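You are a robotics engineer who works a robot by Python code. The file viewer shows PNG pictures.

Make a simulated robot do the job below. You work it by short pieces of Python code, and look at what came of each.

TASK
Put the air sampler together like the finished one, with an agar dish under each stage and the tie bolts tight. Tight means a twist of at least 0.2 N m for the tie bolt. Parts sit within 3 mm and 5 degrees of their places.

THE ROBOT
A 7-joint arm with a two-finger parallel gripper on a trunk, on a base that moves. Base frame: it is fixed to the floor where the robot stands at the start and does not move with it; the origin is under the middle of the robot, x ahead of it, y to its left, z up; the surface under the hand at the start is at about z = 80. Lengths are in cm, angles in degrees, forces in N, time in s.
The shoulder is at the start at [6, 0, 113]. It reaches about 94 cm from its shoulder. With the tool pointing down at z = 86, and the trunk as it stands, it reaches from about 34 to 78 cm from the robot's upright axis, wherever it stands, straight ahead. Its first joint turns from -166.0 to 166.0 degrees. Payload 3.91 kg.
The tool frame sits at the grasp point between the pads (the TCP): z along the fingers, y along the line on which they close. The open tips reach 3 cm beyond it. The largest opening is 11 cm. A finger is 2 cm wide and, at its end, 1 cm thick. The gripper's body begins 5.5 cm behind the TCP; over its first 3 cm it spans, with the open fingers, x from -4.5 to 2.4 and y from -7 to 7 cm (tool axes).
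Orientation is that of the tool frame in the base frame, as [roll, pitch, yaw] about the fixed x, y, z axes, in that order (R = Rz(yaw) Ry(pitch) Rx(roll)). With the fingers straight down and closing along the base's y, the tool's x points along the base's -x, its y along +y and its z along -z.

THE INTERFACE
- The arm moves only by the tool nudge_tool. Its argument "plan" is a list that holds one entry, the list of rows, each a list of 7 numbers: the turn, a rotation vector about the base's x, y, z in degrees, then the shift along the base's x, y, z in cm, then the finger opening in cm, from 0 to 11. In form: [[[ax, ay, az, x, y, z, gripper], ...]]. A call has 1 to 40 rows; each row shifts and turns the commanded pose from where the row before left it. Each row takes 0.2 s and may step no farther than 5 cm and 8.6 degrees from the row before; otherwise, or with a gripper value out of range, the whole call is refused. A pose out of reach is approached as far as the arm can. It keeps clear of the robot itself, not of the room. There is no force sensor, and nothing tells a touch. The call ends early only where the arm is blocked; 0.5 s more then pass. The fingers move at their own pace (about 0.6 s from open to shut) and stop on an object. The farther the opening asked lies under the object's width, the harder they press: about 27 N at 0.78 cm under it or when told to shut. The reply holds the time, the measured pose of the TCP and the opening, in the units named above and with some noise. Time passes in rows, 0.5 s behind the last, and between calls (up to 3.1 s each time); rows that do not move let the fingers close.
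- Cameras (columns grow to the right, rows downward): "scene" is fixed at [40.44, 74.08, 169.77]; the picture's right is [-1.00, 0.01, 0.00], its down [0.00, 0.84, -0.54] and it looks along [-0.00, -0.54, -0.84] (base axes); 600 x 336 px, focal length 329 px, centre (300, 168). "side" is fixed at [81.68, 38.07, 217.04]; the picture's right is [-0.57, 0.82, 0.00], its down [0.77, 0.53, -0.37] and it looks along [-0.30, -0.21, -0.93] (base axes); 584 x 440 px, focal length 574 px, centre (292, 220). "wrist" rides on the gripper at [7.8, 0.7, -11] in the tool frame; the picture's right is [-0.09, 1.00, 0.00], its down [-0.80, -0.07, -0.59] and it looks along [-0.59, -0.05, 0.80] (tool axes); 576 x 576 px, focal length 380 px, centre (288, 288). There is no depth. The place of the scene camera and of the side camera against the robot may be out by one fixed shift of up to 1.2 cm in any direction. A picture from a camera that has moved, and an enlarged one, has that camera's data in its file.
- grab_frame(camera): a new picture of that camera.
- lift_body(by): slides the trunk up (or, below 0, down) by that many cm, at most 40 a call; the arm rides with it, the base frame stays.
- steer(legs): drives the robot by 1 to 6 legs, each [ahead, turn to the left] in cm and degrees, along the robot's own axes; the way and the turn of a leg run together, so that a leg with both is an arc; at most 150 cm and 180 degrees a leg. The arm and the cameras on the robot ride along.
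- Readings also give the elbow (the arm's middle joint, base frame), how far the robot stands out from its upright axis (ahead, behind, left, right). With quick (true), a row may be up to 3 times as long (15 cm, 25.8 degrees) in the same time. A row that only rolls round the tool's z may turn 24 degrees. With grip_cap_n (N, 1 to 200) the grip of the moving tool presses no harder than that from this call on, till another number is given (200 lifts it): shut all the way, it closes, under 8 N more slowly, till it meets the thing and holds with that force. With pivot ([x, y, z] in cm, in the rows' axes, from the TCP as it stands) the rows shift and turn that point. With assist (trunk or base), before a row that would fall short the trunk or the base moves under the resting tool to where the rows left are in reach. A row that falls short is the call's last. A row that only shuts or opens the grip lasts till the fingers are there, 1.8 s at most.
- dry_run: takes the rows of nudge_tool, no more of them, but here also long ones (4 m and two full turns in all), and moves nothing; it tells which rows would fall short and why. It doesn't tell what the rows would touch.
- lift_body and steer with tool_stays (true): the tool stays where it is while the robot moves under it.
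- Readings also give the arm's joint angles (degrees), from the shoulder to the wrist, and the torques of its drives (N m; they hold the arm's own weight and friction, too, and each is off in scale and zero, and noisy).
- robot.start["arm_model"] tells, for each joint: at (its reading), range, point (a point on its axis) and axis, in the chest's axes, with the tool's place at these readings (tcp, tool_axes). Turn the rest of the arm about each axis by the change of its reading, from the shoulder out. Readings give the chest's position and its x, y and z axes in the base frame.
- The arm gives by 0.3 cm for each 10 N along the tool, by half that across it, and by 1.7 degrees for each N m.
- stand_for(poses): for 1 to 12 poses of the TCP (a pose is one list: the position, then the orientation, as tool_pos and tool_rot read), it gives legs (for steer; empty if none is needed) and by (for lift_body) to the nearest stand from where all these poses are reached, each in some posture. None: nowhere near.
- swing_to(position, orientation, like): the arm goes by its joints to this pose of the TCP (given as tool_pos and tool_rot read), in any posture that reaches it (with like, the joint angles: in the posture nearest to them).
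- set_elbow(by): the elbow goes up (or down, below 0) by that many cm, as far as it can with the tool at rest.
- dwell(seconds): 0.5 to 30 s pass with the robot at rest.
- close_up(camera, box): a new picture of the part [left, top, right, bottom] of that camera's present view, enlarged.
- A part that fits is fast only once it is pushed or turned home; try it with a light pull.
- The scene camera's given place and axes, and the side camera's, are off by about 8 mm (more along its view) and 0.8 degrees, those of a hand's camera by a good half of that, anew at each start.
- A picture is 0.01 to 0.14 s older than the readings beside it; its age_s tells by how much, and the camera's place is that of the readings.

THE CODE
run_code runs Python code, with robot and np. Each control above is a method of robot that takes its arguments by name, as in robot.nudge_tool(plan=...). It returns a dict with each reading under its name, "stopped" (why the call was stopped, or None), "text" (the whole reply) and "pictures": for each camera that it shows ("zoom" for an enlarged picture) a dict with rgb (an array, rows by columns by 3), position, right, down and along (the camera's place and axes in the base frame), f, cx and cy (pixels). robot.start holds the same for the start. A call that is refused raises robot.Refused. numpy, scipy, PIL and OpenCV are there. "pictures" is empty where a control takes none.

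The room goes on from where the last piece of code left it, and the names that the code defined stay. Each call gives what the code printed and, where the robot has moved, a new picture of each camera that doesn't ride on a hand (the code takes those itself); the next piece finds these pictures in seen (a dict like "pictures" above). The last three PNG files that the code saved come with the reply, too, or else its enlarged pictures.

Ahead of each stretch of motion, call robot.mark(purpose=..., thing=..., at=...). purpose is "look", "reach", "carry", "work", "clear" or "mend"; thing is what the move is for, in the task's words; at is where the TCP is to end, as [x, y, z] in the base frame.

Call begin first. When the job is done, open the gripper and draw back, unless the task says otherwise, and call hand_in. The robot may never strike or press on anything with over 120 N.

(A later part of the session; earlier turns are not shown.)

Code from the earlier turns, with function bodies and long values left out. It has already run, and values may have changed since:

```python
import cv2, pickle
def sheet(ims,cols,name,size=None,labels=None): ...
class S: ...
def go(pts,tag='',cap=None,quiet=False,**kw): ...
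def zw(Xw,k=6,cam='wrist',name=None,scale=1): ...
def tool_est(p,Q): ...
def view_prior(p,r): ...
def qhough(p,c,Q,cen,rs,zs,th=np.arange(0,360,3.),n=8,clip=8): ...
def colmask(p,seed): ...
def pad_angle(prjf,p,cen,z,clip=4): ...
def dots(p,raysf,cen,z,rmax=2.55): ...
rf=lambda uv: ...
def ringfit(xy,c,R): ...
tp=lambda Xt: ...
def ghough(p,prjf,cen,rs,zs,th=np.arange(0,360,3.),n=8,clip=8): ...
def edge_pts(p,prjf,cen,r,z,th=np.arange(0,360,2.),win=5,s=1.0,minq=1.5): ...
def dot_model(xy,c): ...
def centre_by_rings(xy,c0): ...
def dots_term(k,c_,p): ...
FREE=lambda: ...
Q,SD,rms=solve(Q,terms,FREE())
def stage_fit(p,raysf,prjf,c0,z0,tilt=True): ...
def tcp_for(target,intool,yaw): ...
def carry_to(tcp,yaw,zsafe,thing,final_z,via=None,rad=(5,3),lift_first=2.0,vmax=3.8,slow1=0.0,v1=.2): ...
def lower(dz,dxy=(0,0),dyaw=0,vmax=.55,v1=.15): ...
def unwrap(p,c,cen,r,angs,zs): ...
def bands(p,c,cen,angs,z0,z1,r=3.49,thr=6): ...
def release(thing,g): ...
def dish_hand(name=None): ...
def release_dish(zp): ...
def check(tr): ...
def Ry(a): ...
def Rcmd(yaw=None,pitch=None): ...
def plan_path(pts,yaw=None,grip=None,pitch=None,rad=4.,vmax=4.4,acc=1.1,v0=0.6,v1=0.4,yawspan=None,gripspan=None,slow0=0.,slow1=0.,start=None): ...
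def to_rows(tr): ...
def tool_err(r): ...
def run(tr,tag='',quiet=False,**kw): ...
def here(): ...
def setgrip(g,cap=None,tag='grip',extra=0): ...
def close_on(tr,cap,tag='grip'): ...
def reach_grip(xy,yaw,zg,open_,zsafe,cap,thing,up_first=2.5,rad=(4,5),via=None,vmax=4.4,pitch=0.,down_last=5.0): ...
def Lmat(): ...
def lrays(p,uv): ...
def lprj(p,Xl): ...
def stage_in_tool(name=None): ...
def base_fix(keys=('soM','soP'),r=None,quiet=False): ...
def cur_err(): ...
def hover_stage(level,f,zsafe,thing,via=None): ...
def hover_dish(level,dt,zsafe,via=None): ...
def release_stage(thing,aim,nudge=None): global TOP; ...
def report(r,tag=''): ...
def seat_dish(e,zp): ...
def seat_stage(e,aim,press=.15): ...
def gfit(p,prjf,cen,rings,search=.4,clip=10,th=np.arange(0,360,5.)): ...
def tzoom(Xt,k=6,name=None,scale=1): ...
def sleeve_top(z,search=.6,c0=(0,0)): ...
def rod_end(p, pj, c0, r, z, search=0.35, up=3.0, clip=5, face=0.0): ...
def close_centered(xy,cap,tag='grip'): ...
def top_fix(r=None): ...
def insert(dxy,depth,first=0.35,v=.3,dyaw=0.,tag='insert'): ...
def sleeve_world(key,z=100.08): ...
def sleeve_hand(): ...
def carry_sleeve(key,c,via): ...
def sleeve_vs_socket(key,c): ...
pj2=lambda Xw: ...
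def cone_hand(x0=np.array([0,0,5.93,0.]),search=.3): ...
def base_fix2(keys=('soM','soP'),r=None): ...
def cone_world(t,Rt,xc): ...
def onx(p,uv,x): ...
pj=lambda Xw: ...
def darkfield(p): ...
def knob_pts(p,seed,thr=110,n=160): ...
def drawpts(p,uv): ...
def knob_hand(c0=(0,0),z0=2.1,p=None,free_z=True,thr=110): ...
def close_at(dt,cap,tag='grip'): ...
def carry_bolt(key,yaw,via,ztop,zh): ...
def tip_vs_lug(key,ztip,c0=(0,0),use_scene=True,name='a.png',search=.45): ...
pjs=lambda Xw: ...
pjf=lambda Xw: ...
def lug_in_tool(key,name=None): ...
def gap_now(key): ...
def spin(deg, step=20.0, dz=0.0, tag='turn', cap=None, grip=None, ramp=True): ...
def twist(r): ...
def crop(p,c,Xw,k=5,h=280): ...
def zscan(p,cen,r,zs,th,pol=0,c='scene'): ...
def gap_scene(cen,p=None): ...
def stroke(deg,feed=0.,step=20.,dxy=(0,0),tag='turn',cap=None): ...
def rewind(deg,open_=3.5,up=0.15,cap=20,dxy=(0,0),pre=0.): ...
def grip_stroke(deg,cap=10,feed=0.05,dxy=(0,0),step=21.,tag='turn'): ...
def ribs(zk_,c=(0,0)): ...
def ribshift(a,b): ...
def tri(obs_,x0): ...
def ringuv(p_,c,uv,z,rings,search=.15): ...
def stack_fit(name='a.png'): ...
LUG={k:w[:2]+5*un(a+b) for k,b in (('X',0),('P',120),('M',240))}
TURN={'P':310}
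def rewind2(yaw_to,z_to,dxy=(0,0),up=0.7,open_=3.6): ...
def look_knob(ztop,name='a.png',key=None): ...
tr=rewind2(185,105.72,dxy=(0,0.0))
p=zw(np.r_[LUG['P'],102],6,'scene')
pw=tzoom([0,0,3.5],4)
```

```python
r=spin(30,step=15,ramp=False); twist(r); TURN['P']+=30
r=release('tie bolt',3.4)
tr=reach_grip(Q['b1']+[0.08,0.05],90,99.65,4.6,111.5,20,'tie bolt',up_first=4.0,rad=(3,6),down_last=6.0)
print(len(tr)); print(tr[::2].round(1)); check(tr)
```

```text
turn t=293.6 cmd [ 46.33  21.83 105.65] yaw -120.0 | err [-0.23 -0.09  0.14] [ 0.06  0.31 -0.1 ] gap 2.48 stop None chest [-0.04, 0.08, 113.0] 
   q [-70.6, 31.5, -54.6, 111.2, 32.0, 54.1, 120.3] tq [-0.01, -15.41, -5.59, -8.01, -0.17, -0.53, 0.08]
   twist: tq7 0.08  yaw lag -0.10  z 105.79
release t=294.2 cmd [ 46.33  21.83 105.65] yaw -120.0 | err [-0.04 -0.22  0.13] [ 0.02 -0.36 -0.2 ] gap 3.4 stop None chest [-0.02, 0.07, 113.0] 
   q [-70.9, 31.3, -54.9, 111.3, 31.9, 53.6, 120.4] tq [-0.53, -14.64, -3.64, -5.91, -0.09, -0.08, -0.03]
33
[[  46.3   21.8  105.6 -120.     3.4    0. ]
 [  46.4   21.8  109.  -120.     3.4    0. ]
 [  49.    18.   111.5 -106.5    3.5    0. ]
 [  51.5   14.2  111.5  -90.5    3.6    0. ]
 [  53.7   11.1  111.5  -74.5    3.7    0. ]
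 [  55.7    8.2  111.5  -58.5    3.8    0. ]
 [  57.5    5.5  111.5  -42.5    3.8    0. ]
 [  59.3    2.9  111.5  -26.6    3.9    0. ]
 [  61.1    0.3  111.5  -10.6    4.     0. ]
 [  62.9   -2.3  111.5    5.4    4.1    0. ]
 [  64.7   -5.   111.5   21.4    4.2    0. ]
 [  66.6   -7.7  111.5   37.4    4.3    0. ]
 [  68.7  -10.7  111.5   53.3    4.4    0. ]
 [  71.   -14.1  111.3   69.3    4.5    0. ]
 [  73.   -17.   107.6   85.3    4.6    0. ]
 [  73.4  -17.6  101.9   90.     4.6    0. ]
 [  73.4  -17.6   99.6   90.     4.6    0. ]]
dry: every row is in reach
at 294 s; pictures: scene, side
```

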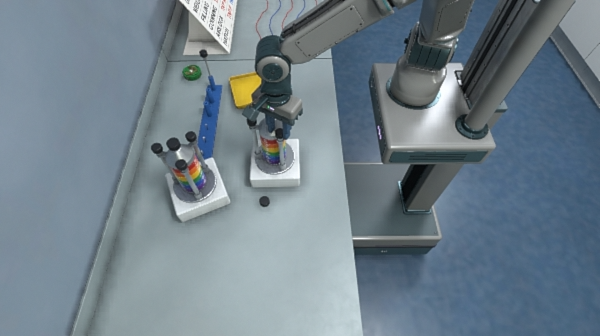

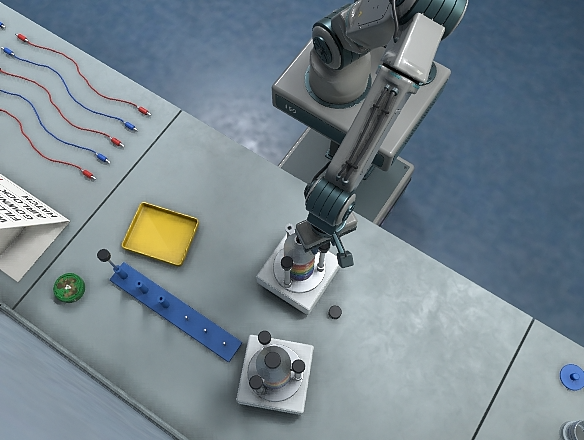

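```python
r=run(tr,'reach')
xk,im=knob_hand((0,0),r['tool_pos'][2]-97.53,free_z=False)
xk2,_=knob_hand((0,0),2.1,free_z=True)
p=robot.grab_frame(camera='wrist')['pictures']['wrist']
sheet([p['rgb'],im],2,'a.png')
```

```text
reach t=301.0 cmd [ 73.37 -17.62  99.65] yaw 90.0 | err [-0.24 -0.16  0.06] [-0.2 -0.1  0. ] gap 4.55 stop None chest [-0.01, 0.05, 112.91] 
   q [11.2, 61.4, -9.1, 47.5, 8.2, 71.6, -108.3] tq [-0.71, -27.8, -0.86, -7.54, -0.13, -0.09, 0.05]
  knob [-0.044 -0.113  2.181] n 176 res 0.009
  knob [-0.068 -0.116  2.222] n 174 res 0.007
at 301 s; pictures: scene, side, a.png
```

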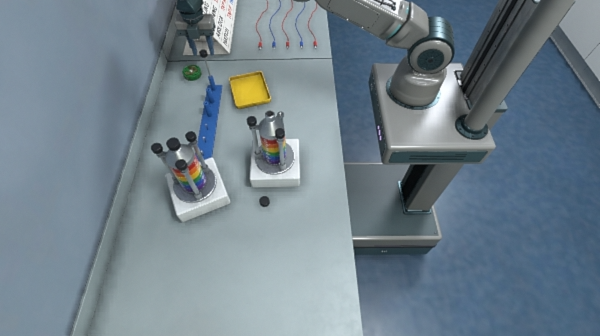

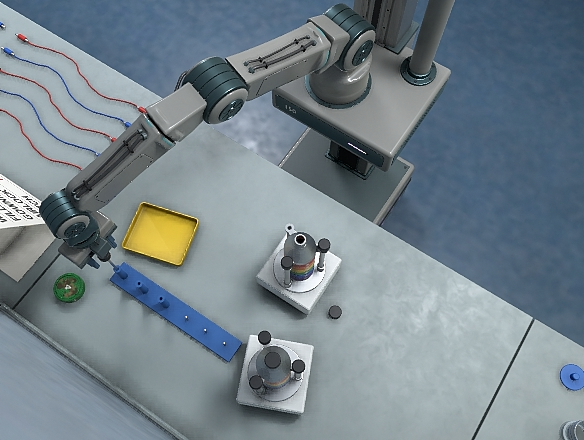

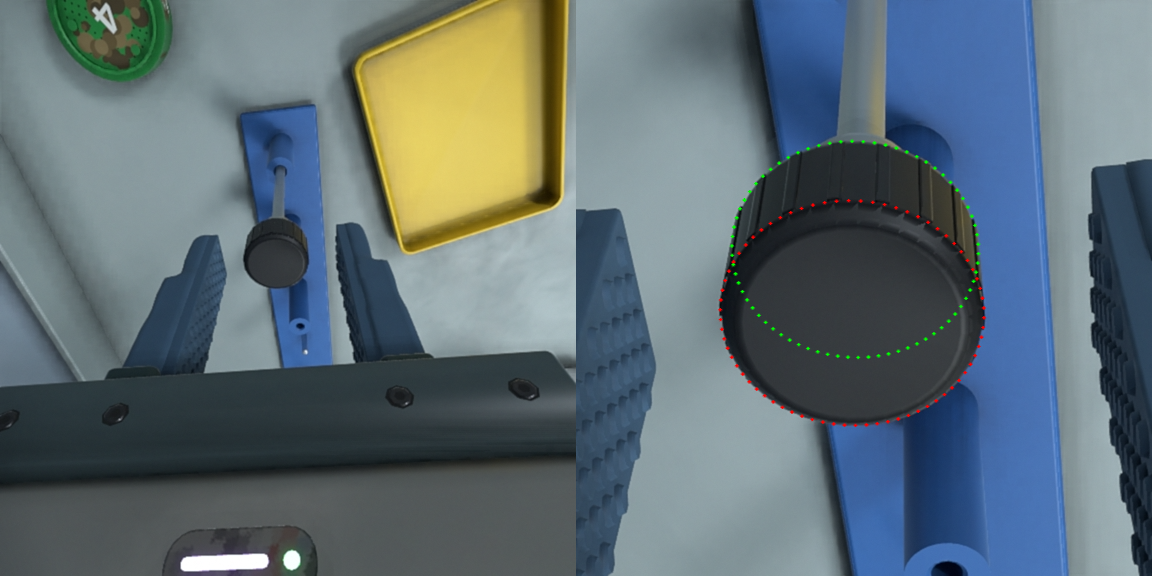

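```python
r=close_at([-0.06,-0.10,0.08],20)
xk,im=knob_hand((0,0),2.12,free_z=True)
tr=carry_bolt('M',180,[[60,-2.5,124]],124,120.6)
print(len(tr)); ok=check(tr)
if ok and abs(xk[0])<.2 and S.last['gripper']>2.3 if 'gripper' in S.last else ok:
    r=run(tr,'carry')
    d=tip_vs_lug('M',17.75+xk[2]-2.12,c0=(0.0,0),search=.3)
```

```text
grip t=302.8 cmd [ 73.47 -17.56  99.57] yaw 90.0 | err [-0.12 -0.12  0.13] [-0.2 -0.1  0. ] gap 2.45 stop None chest [-0.01, 0.04, 112.92] 
   q [11.2, 61.5, -9.0, 47.4, 8.2, 71.5, -108.1] tq [-0.69, -26.73, -0.91, -7.97, -0.1, 0.1, 0.04]
  knob [ 0.016 -0.007  2.117] n 92 res 0.013
26
dry: every row is in reach
carry t=308.2 cmd [ 46.31  13.19 120.6 ] yaw 180.0 | err [ 0.04 -0.08  0.05] [-0.2  0.  -0.1] gap 2.45 stop None chest [0.02, 0.01, 113.08] 
   q [-5.7, 7.2, 13.6, 104.2, -1.9, 68.8, -160.1] tq [-1.04, -12.88, 0.61, -7.9, 0.0, -0.1, 0.05]
  wrist: lug [-0.046  0.001] 0.8 tip [-0.161  0.012] 0.95 to go [ 0.116  0.005 -2.095]
  scene: lug shift [ 0.012 -0.091] 0.75 tip score 0.91 -> to go [ 0.085  0.008 -2.198] res [ 0.6 -0.3 -0.1 -0.2] tip in tool [-0.131  0.015 17.645]
at 308 s; pictures: scene, side, a.png
```

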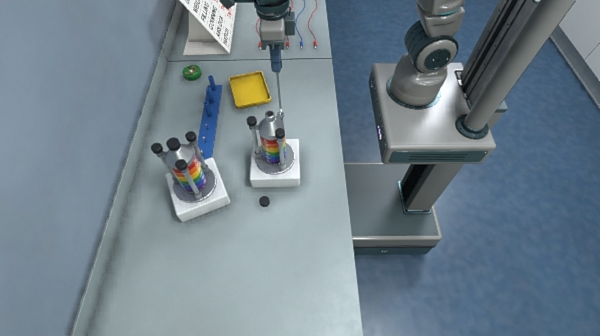

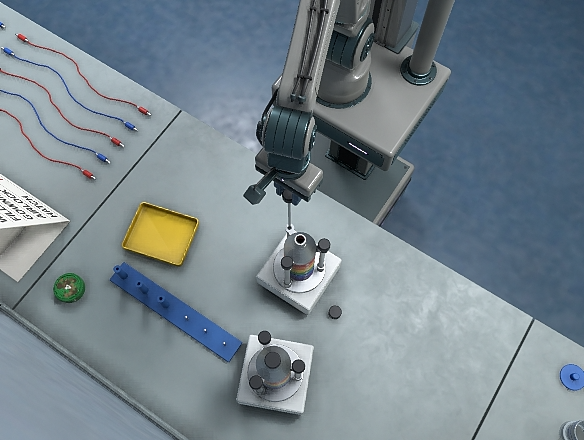

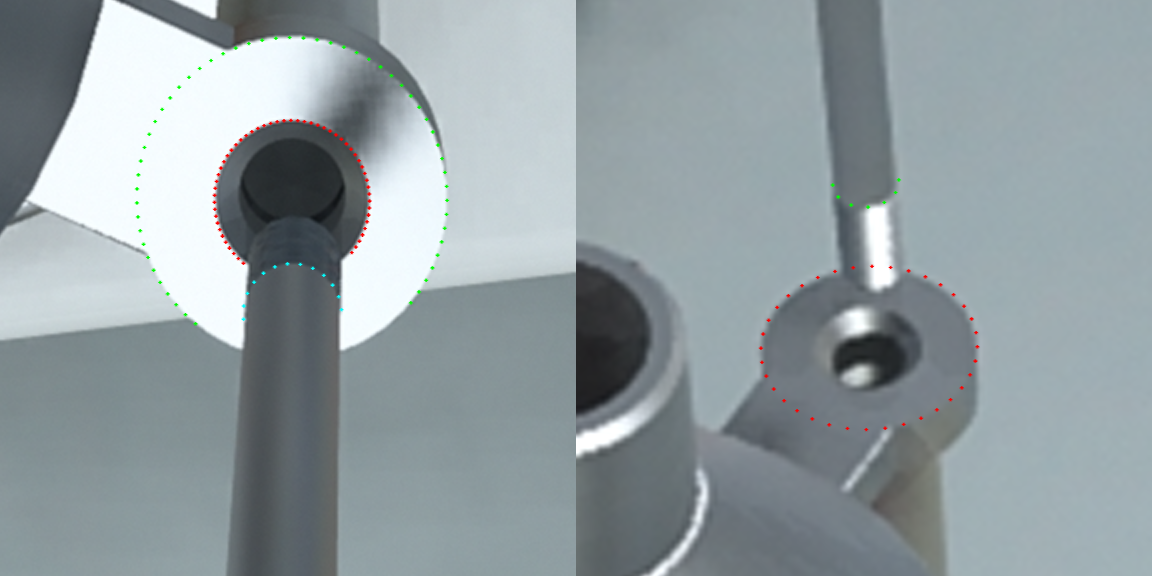

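```python
r=lower(0.55,(0.06,0.0))
d=tip_vs_lug('M',17.72,c0=(-0.15,0.01),search=.12)
```

```text
t=308.8 cmd [ 46.37  13.19 120.05] yaw 180.0 | err [ 0.04 -0.2  -0.03] [-0.2  0.  -0.1] gap 2.45 stop None chest [0.02, 0.01, 113.08] 
   q [-5.6, 7.4, 13.5, 104.9, -2.0, 67.9, -160.1] tq [-0.94, -12.44, 0.52, -7.84, -0.1, -0.05, 0.05]
  wrist: lug [-0.079 -0.051] 0.78 tip [-0.161  0.018] 0.9 to go [ 0.082  0.064 -1.521]
  scene: lug shift [-0.048 -0.043] 0.67 tip score 0.92 -> to go [ 0.033  0.068 -1.685] res [ 1.2 -0.5 -0.1 -0.3] tip in tool [-0.111  0.023 17.557]
at 309 s; pictures: scene, side, a.png
```

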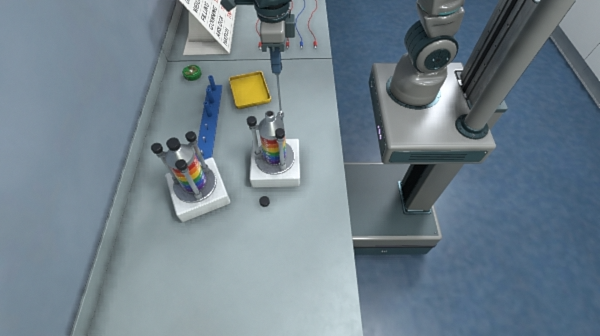

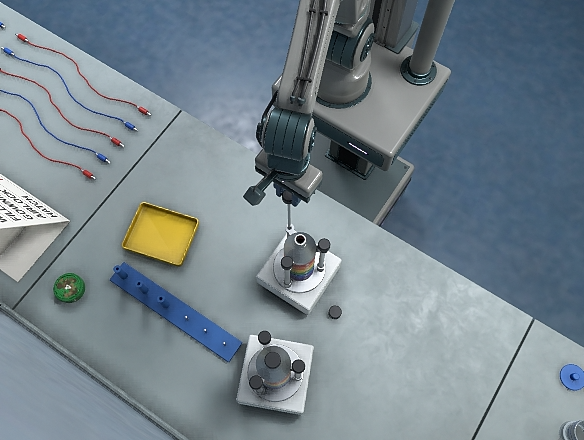

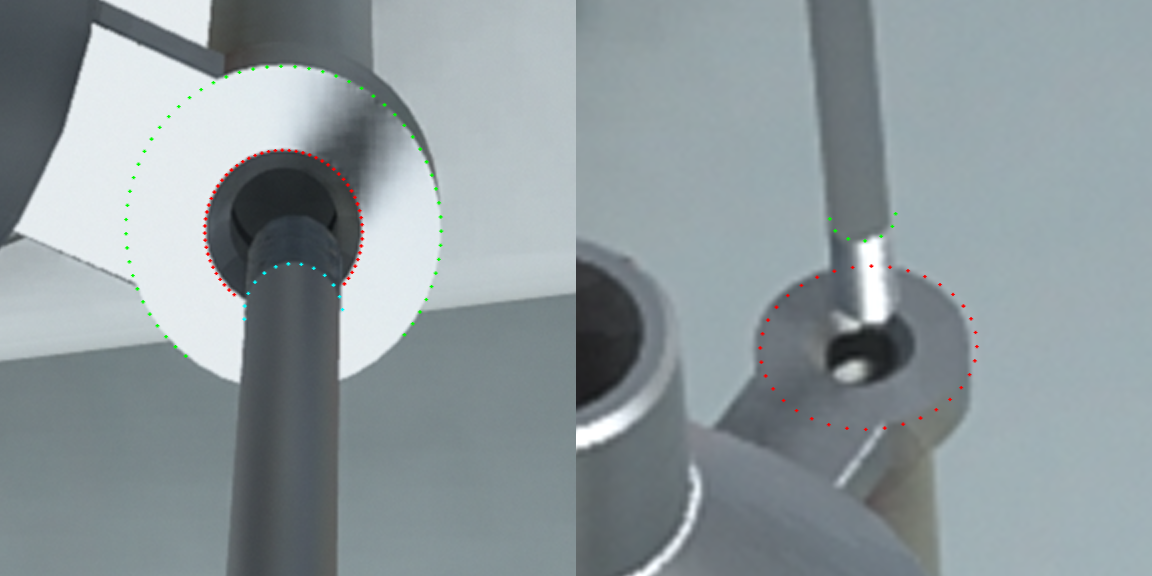

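```python
r=insert((0.06,0.055),2.0)
ps=zw(np.r_[LUG['M'],101],6,'scene')
lt,im=lug_in_tool('M'); xk,im2=knob_hand((0,0),2.1,free_z=True)
sheet([im,im2,ps['rgb']],2,'a.png')
```

```text
insert t=311.0 cmd [ 46.43  13.24 118.05] yaw 180.0 | err [-0.05 -0.22 -0.02] [-0.2  0.  -0.1] gap 2.45 stop None chest [0.02, 0.01, 113.08] 
   q [-5.7, 8.5, 13.6, 107.1, -2.3, 64.6, -159.8] tq [-0.23, -13.24, 0.35, -7.86, 0.04, -0.08, 0.0]
  lug in tool [-0.122 -0.016] 17.25 0.61 by reading [-0.1   -0.148]
  knob [ 0.018 -0.001  2.113] n 147 res 0.006
at 311 s; pictures: scene, side, a.png
```

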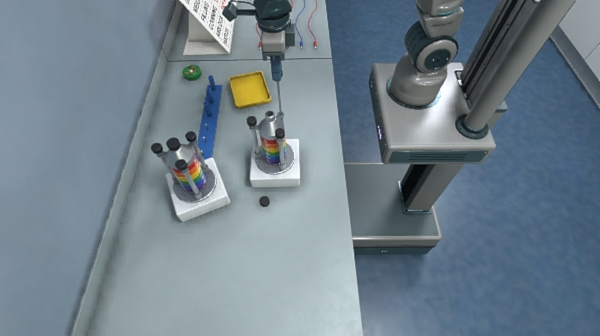

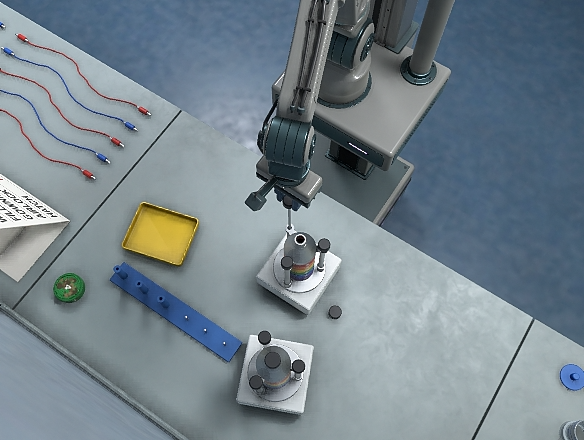

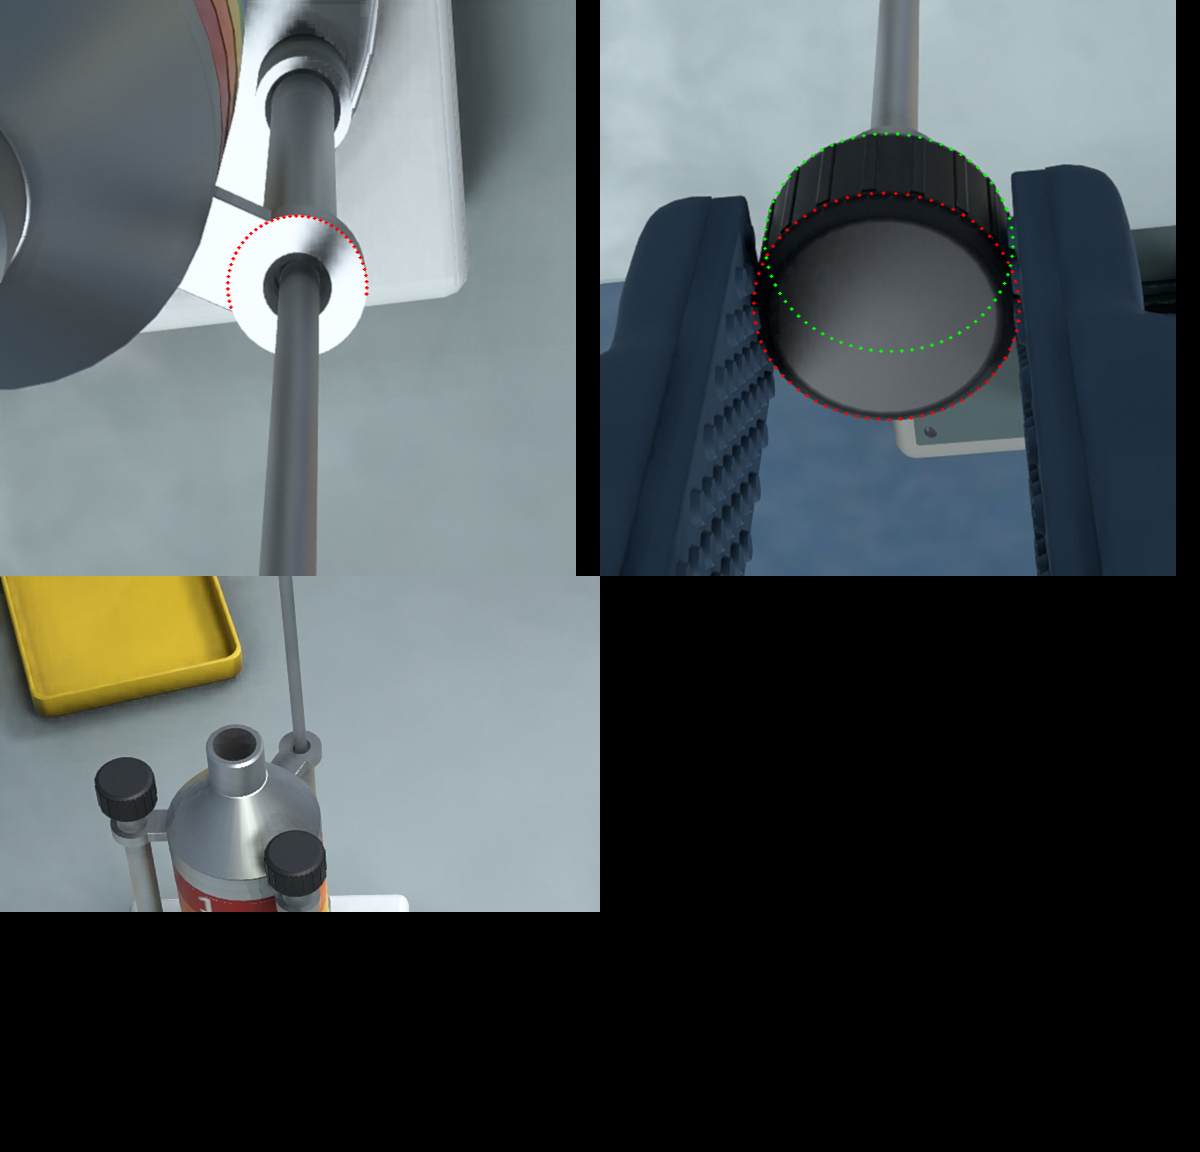

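```python
r=go([[S.pos[0]-0.08,S.pos[1]-0.02,106.8]],vmax=1.3,acc=.2,v0=.4,v1=.2,tag='slide')
lt,im=lug_in_tool('M'); xk,im2=knob_hand((0,0),2.1,free_z=True)
sheet([im,im2],2,'a.png')
```

```text
slide t=314.0 cmd [ 46.35  13.22 106.8 ] yaw 180.0 | err [-0.12 -0.13  0.03] [-0.2  0.  -0.1] gap 2.45 stop None chest [0.02, 0.01, 113.08] 
   q [-6.3, 16.6, 13.5, 117.0, -5.4, 47.0, -157.0] tq [-0.83, -14.11, 0.73, -6.44, -0.11, -0.1, 0.08]
  lug in tool [-0.021  0.006] 6.03 0.63 by reading [ 0.05  -0.039]
  knob [ 0.02  -0.001  2.11 ] n 87 res 0.007
at 314 s; pictures: scene, side, a.png
```

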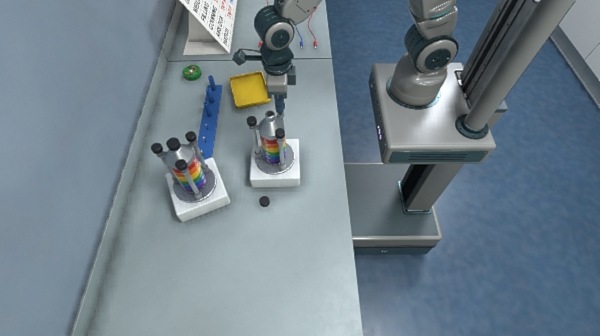

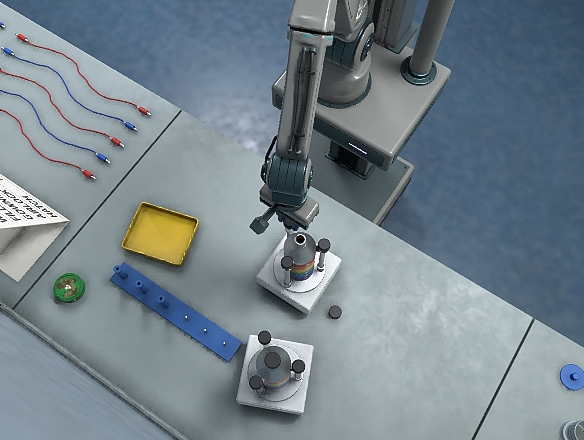

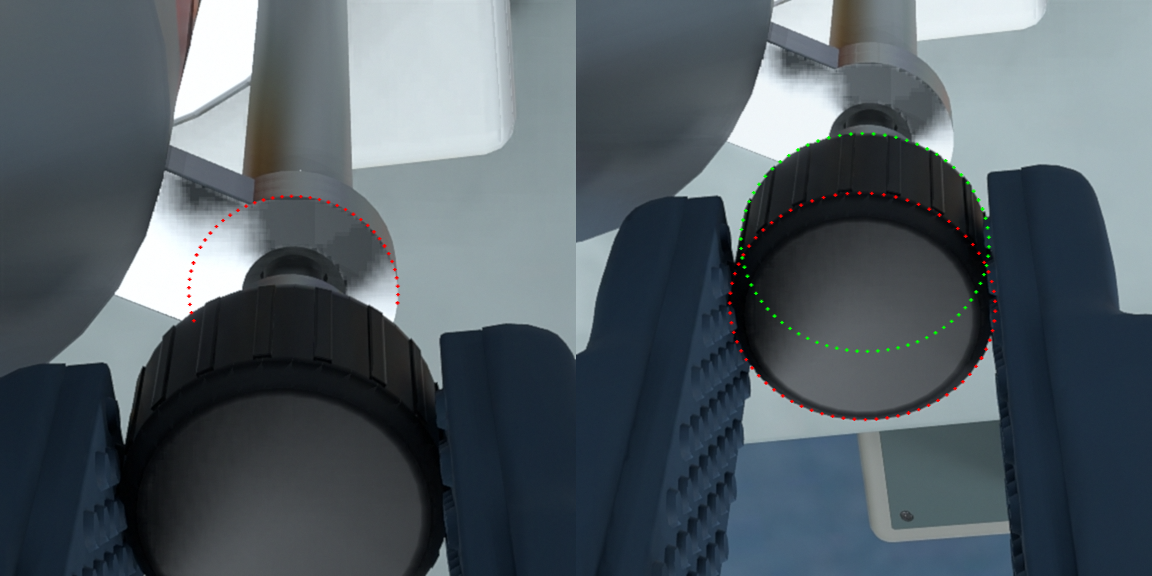

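```python
r=lower(0.85,(-0.02,0.0),vmax=.35,v1=.12)
if r['joint torques'][1]<-8 and r['tool_pos'][2]<106.35:
    robot.mark(purpose='work',thing='tie bolt',at=[46.33,13.24,105.83])
    r=stroke(310,feed=0.12,dxy=(0,0.02),step=21.); TURN['M']=310
    xk,im2=knob_hand((0,0),2.1,free_z=True)
    ps=zw(np.r_[LUG['M'],101],6,'scene')
    sheet([im2,ps['rgb']],2,'a.png')
```

```text
t=314.8 cmd [ 46.33  13.22 105.95] yaw 180.0 | err [-0.08 -0.22  0.19] [-0.2  0.  -0.1] gap 2.52 stop None chest [0.02, -0.0, 113.08] 
   q [-6.4, 17.2, 13.4, 117.4, -5.6, 45.9, -156.7] tq [-0.95, -12.7, 0.96, -5.73, -0.05, -0.03, 0.06]
turn t=318.6 cmd [ 46.33  13.24 105.83] yaw -130.0 | err [-0.14 -0.34  0.21] [-0.14 -0.01  0.1 ] gap 2.49 stop None chest [0.01, -0.06, 112.98] 
   q [-59.4, 24.0, -50.0, 117.3, 24.1, 49.4, 125.6] tq [-1.76, -11.33, -1.5, -5.38, 0.5, 0.01, 0.02]
   twist: tq7 0.02  yaw lag 0.10  z 106.04
  knob [0.05  0.002 2.123] n 123 res 0.008
at 319 s; pictures: scene, side, a.png
```

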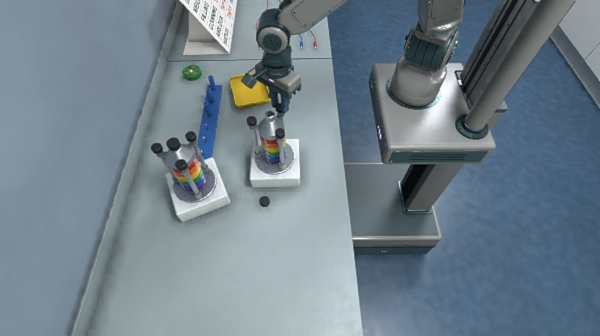

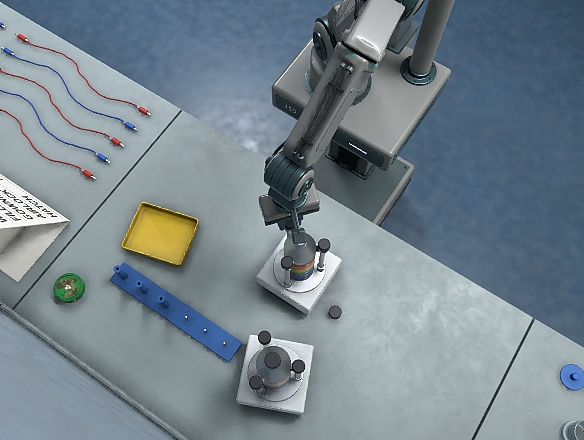

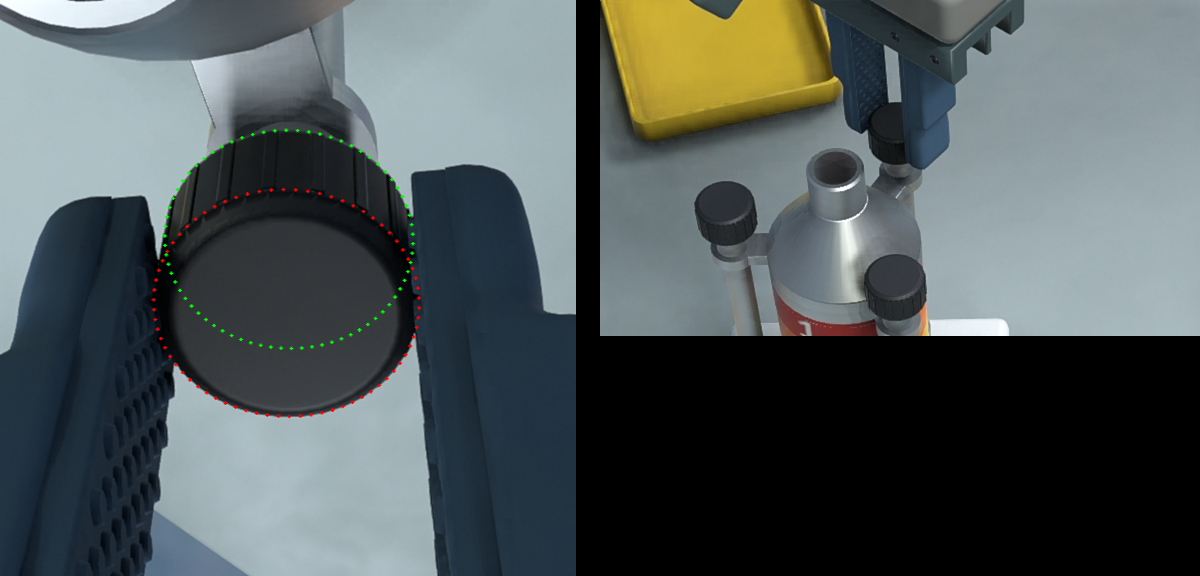

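```python
def rewind2(yaw_to,z_to,dxy=(0,0),up=0.7,open_=3.5):
    a=here(); deg=yaw_to-a[3]; rows=[a]
    b=a.copy(); b[4]=open_; rows.append(b)
    b=b.copy(); b[2]+=up; b[3]+=5; rows.append(b)
    mid=deg-5-6
    n=int(np.ceil(mid/23.5)); st=np.ones(n+1); st[0]=.6; st[-1]=.6; st=st/st.sum()*mid
    for s_ in st: b=rows[-1].copy(); b[3]+=s_; rows.append(b)
    b=rows[-1].copy(); b[3]+=6; b[2]=z_to; b[:2]+=dxy; rows.append(b)
    return np.array(rows)
r=run(rewind2(184,105.85,dxy=(0,0)),'rewind')
xk,dk=look_knob(103.88,key='M')
```

```text
rewind t=322.6 cmd [ 46.33  13.24 105.85] yaw 184.0 | err [-0.   -0.03 -0.01] [-0.11  0.09  0.1 ] gap 3.48 stop None chest [0.05, -0.06, 112.95] 
   q [-7.6, 17.4, 12.0, 117.2, -5.0, 45.9, -161.6] tq [-0.54, -14.86, 0.77, -6.13, 0.04, -0.1, 0.02]
  knob [-0.065  0.059  1.978] n 135 res 0.008
   knob to go [-0.061 -0.064] knob top z 103.86
at 323 s; pictures: scene, side, a.png
```

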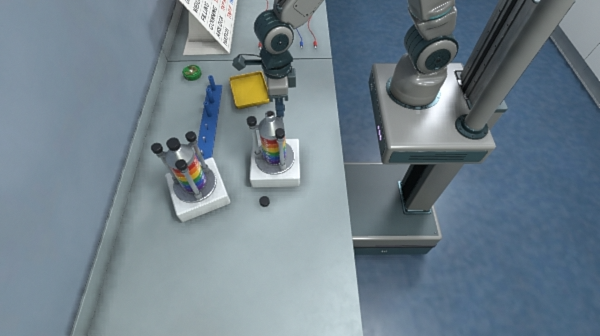

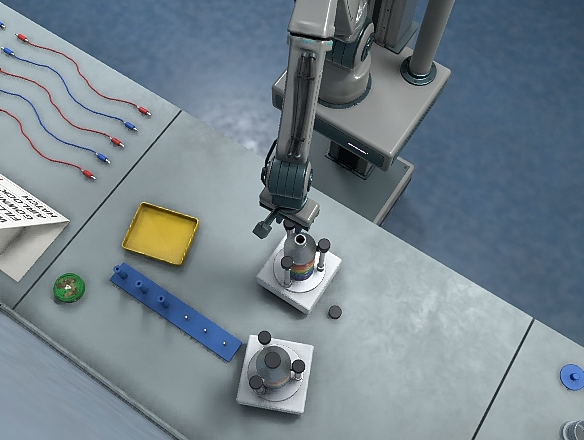

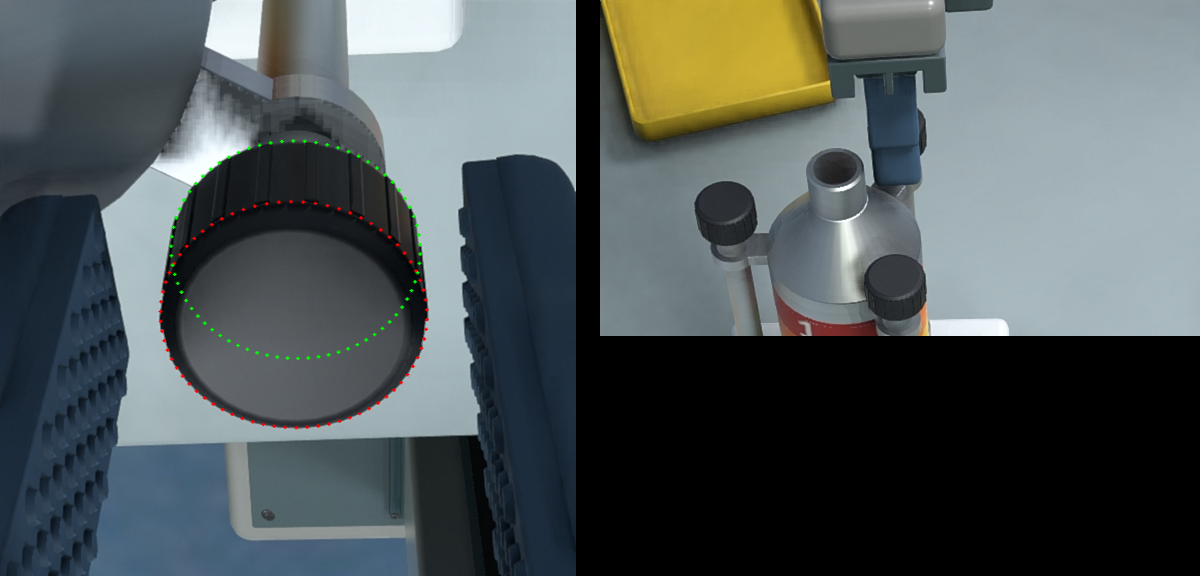

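```python
for zt,zk in((105.8,103.8),(105.75,103.72)):
    r=grip_stroke(314,cap=12,feed=0.08,dxy=0.6*dk); TURN['M']+=314
    r=run(rewind2(184,zt),'rewind')
    xk,dk=look_knob(zk,key='M')
    if np.abs(dk).max()>.2: break
print(TURN)
```

```text
turn t=327.2 cmd [ 46.3   13.21 105.77] yaw -130.0 | err [-0.07 -0.17 -0.03] [ 0.17 -0.27 -0.2 ] gap 2.51 stop None chest [0.04, 0.08, 112.96] 
   q [-61.3, 25.0, -52.7, 117.8, 26.5, 49.3, 123.7] tq [-0.37, -13.84, -3.99, -4.9, -0.42, 0.42, 0.05]
   twist: tq7 0.05  yaw lag -0.20  z 105.74
rewind t=331.3 cmd [ 46.3   13.21 105.8 ] yaw 184.0 | err [-0.11 -0.1   0.05] [-0.2  -0.01  0.1 ] gap 3.52 stop None chest [-0.0, -0.01, 112.99] 
   q [-10.6, 17.0, 8.7, 117.7, -3.8, 45.5, -162.5] tq [-0.85, -14.3, 0.15, -6.95, 0.03, -0.03, 0.05]
  knob [0.143 0.042 2.083] n 139 res 0.008
   knob to go [ 0.146 -0.032] knob top z 103.77
turn t=336.1 cmd [ 46.39  13.19 105.72] yaw -130.0 | err [-0.13  0.    0.01] [ 0.06  0.08 -0.  ] gap 2.52 stop None chest [-0.0, -0.0, 113.01] 
   q [-63.3, 26.7, -55.7, 117.4, 28.8, 50.7, 121.4] tq [-0.85, -11.95, -2.99, -5.63, -0.02, 0.04, 0.03]
   twist: tq7 0.03  yaw lag -0.00  z 105.73
rewind t=340.2 cmd [ 46.39  13.19 105.75] yaw 184.0 | err [-0.04 -0.26  0.08] [-0.19 -0.11 -0.1 ] gap 3.5 stop None chest [0.01, -0.01, 112.97] 
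   q [-11.7, 17.2, 7.3, 117.5, -3.3, 45.4, -163.0] tq [-0.89, -14.28, 0.17, -6.35, 0.03, -0.1, 0.06]
  knob [-0.067 -0.065  2.081] n 140 res 0.005
   knob to go [-0.072  0.06 ] knob top z 103.75
{'P': 1225, 'M': 938}
at 340 s; pictures: scene, side, a.png
```

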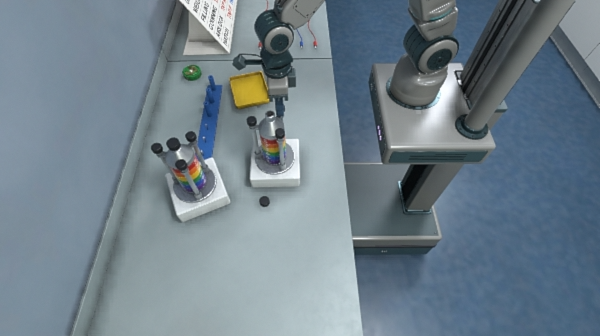

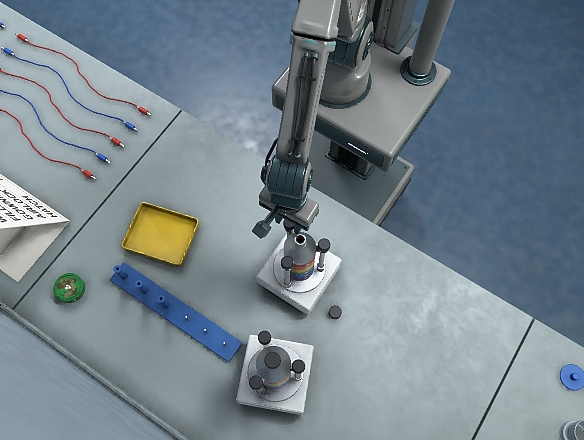

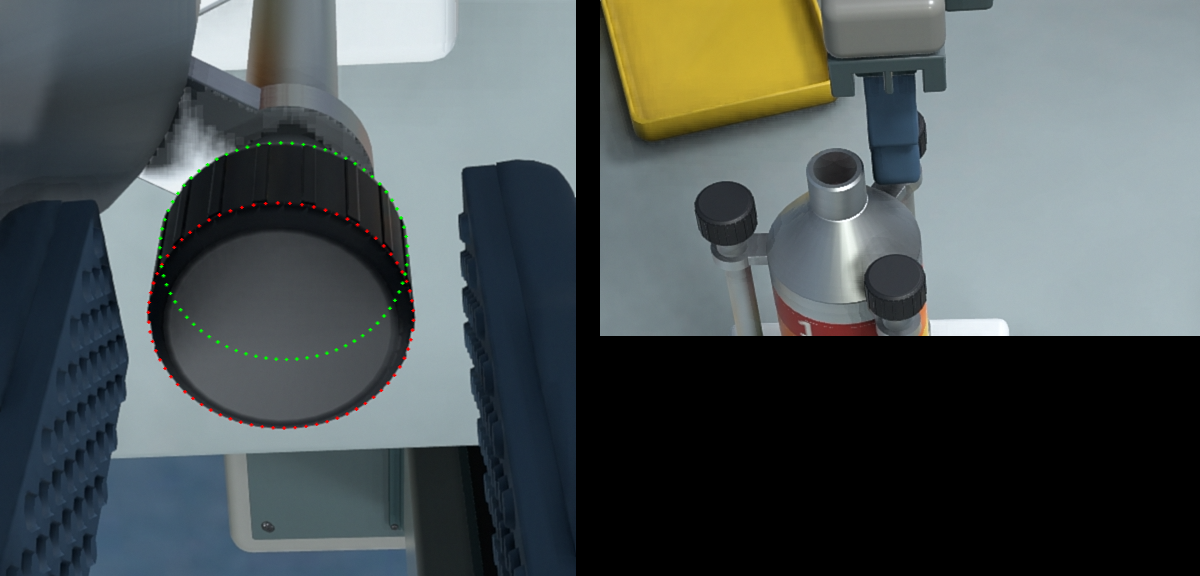

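```python
r=grip_stroke(274,cap=12,feed=0.07,dxy=0.6*dk); TURN['M']+=274
p=zw(np.r_[LUG['M'],102],6,'scene'); g=gap_scene(LUG['M'],p)
pw=tzoom([0,0,3.5],4)
sheet([pw['rgb'],cv2.resize(p['rgb'],None,fx=2,fy=2,interpolation=cv2.INTER_CUBIC)[:576,150:850]],2,'a.png')
```

```text
turn t=344.5 cmd [ 46.34  13.22 105.68] yaw -90.0 | err [-0.05 -0.23  0.05] [ 0.2 -0.1 -0.1] gap 2.5 stop None chest [0.0, 0.06, 113.09] 
   q [-58.2, 23.9, -48.6, 117.7, 24.2, 48.6, 85.8] tq [-1.26, -13.01, -2.49, -6.54, 0.23, 0.05, 0.01]
   twist: tq7 0.01  yaw lag -0.10  z 105.73
  knob low (102.44, 19.0) lug top (100.92, 3.5) lug low (100.26, 3.4) diff 1.52
at 344 s; pictures: scene, side, a.png
```

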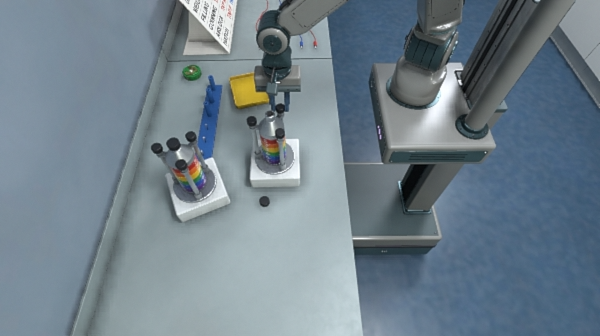

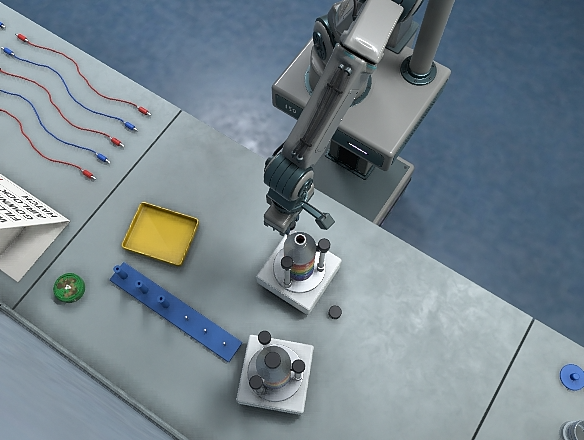

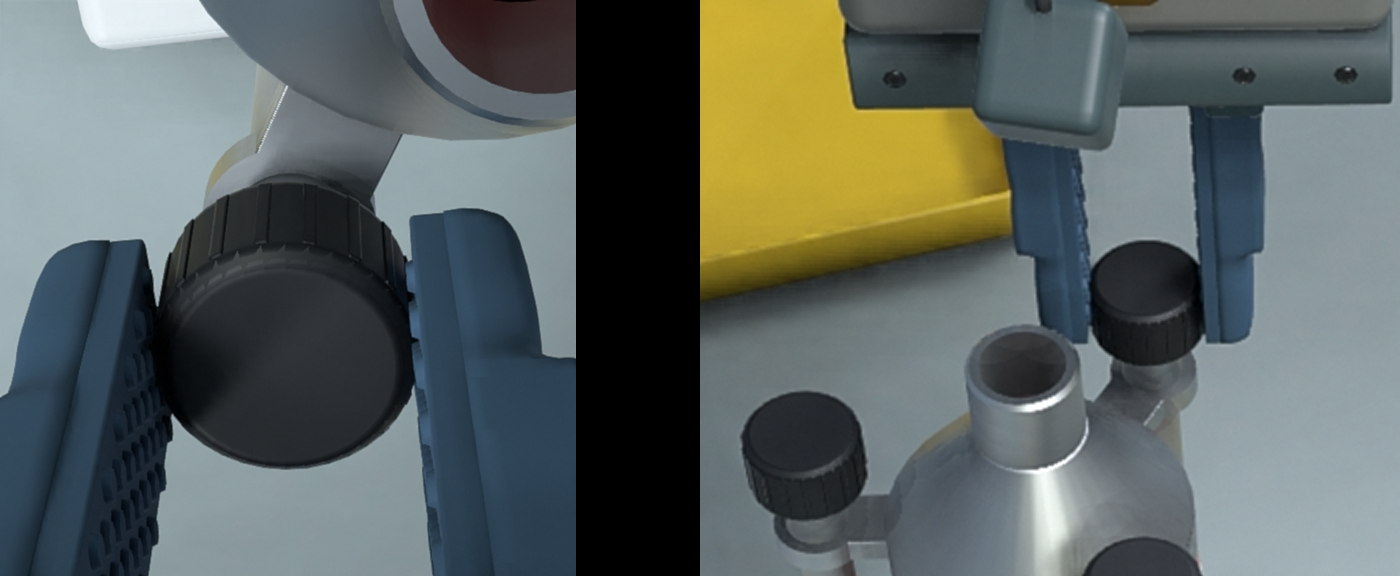

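```python
r=spin(40,step=20,ramp=False); twist(r); TURN['M']+=40
r=run(rewind2(184,105.68),'rewind')
xk,dk=look_knob(103.66,key='M')
```

```text
turn t=345.2 cmd [ 46.34  13.22 105.68] yaw -130.0 | err [-0.02 -0.21  0.04] [-0.16  0.27 -0.3 ] gap 2.5 stop None chest [-0.04, 0.07, 113.09] 
   q [-65.6, 28.7, -59.1, 117.4, 31.5, 51.7, 119.4] tq [-0.77, -12.8, -3.8, -7.57, 0.19, -0.5, 0.08]
   twist: tq7 0.08  yaw lag -0.30  z 105.72
rewind t=349.3 cmd [ 46.34  13.22 105.68] yaw 184.0 | err [ 0.04 -0.21  0.01] [-0.2  -0.01 -0.2 ] gap 3.49 stop None chest [-0.09, 0.09, 113.01] 
   q [-14.0, 17.1, 4.6, 117.5, -2.1, 45.5, -164.0] tq [-0.87, -14.83, 0.09, -6.16, 0.06, -0.12, 0.06]
  knob [ 0.051 -0.017  2.161] n 137 res 0.009
   knob to go [0.049 0.021] knob top z 103.53
at 349 s; pictures: scene, side, a.png
```

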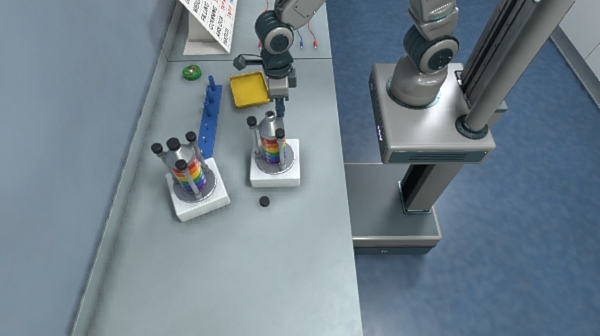

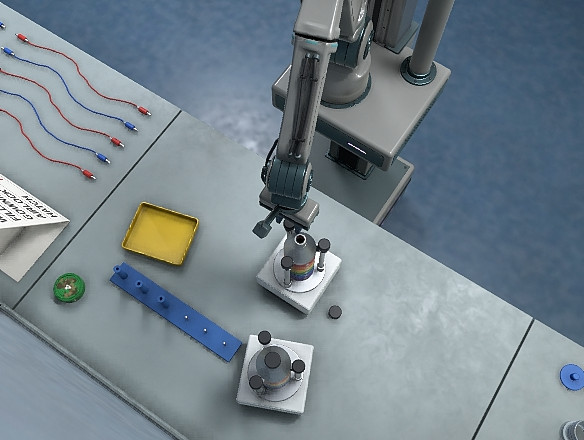

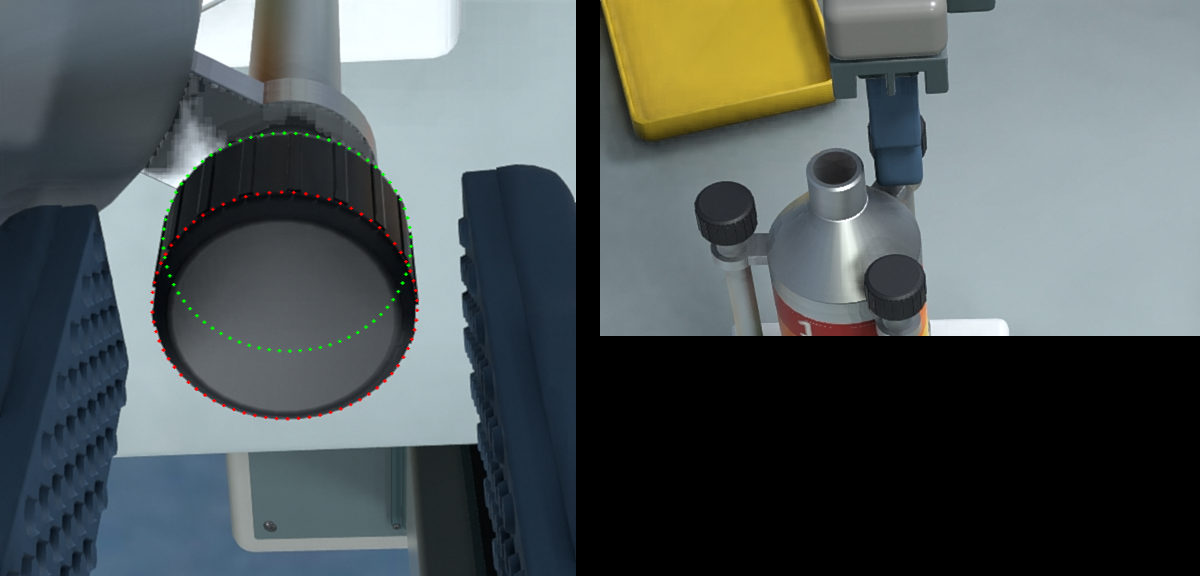

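```python
g=robot.grab_frame(camera='wrist'); print(g.keys())
def tq7(n=8):
    v=[robot.grab_frame(camera='wrist').get('joint torques',[np.nan]*7)[6] for _ in range(n)]; return np.round(v,2)
print(tq7())
r=grip_stroke(70,cap=16,feed=0.03,dxy=0.6*dk); TURN['M']+=70
rb0,p=ribs(2.15); print(tq7(4))
ims=[p['rgb']]
for i in range(3):
    if abs(r['joint torques'][6]-.04)>.1: break
    r=spin(50,step=17,ramp=False); twist(r); TURN['M']+=50
    rb,p=ribs(2.15); print('  slip',ribshift(rb0,rb),TURN); ims.append(p['rgb'])
sheet(ims,2,'a.png')
```

```text
dict_keys(['stopped', 'text', 'taken', 'pictures'])
[nan nan nan nan nan nan nan nan]
turn t=351.5 cmd [ 46.37  13.23 105.65] yaw 114.0 | err [-0.   -0.28  0.12] [-0.   0.  -0.1] gap 2.45 stop None chest [-0.08, 0.06, 113.01] 
   q [-23.6, 17.3, -6.7, 117.5, 2.7, 45.4, -98.5] tq [-1.5, -13.74, 0.98, -6.03, 0.46, -0.21, 0.05]
   twist: tq7 0.05  yaw lag -0.10  z 105.77
[nan nan nan nan]
turn t=352.4 cmd [ 46.37  13.23 105.65] yaw 64.0 | err [-0.24 -0.28  0.13] [-0.05  0.13 -0.2 ] gap 2.45 stop None chest [-0.11, 0.05, 113.01] 
   q [-32.8, 17.9, -17.3, 117.5, 7.2, 45.9, -52.5] tq [-2.22, -13.91, 0.44, -8.19, 0.61, -0.58, 0.07]
   twist: tq7 0.07  yaw lag -0.20  z 105.78
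  slip (np.float64(-0.25), np.float32(0.96)) {'P': 1225, 'M': 1372}
turn t=353.5 cmd [ 46.37  13.23 105.65] yaw 14.0 | err [-0.22 -0.2   0.07] [-0.17  0.27 -0.2 ] gap 2.45 stop None chest [-0.09, 0.06, 113.02] 
   q [-42.0, 19.1, -28.1, 117.5, 12.2, 46.5, -7.0] tq [-1.36, -13.76, -0.5, -7.9, 0.51, -0.49, 0.06]
   twist: tq7 0.06  yaw lag -0.20  z 105.72
  slip (np.float64(-1.0), np.float32(0.93)) {'P': 1225, 'M': 1422}
turn t=354.4 cmd [ 46.37  13.23 105.65] yaw -36.0 | err [-0.21 -0.08  0.06] [-0.36  0.02 -0.3 ] gap 2.45 stop None chest [-0.02, -0.04, 113.05] 
   q [-51.4, 21.2, -39.4, 117.5, 17.8, 47.3, 38.0] tq [-1.0, -13.14, -1.22, -7.66, 0.32, -0.27, 0.09]
   twist: tq7 0.09  yaw lag -0.30  z 105.71
  slip (np.float64(-1.5), np.float32(0.88)) {'P': 1225, 'M': 1472}
at 354 s; pictures: scene, side, a.png
```

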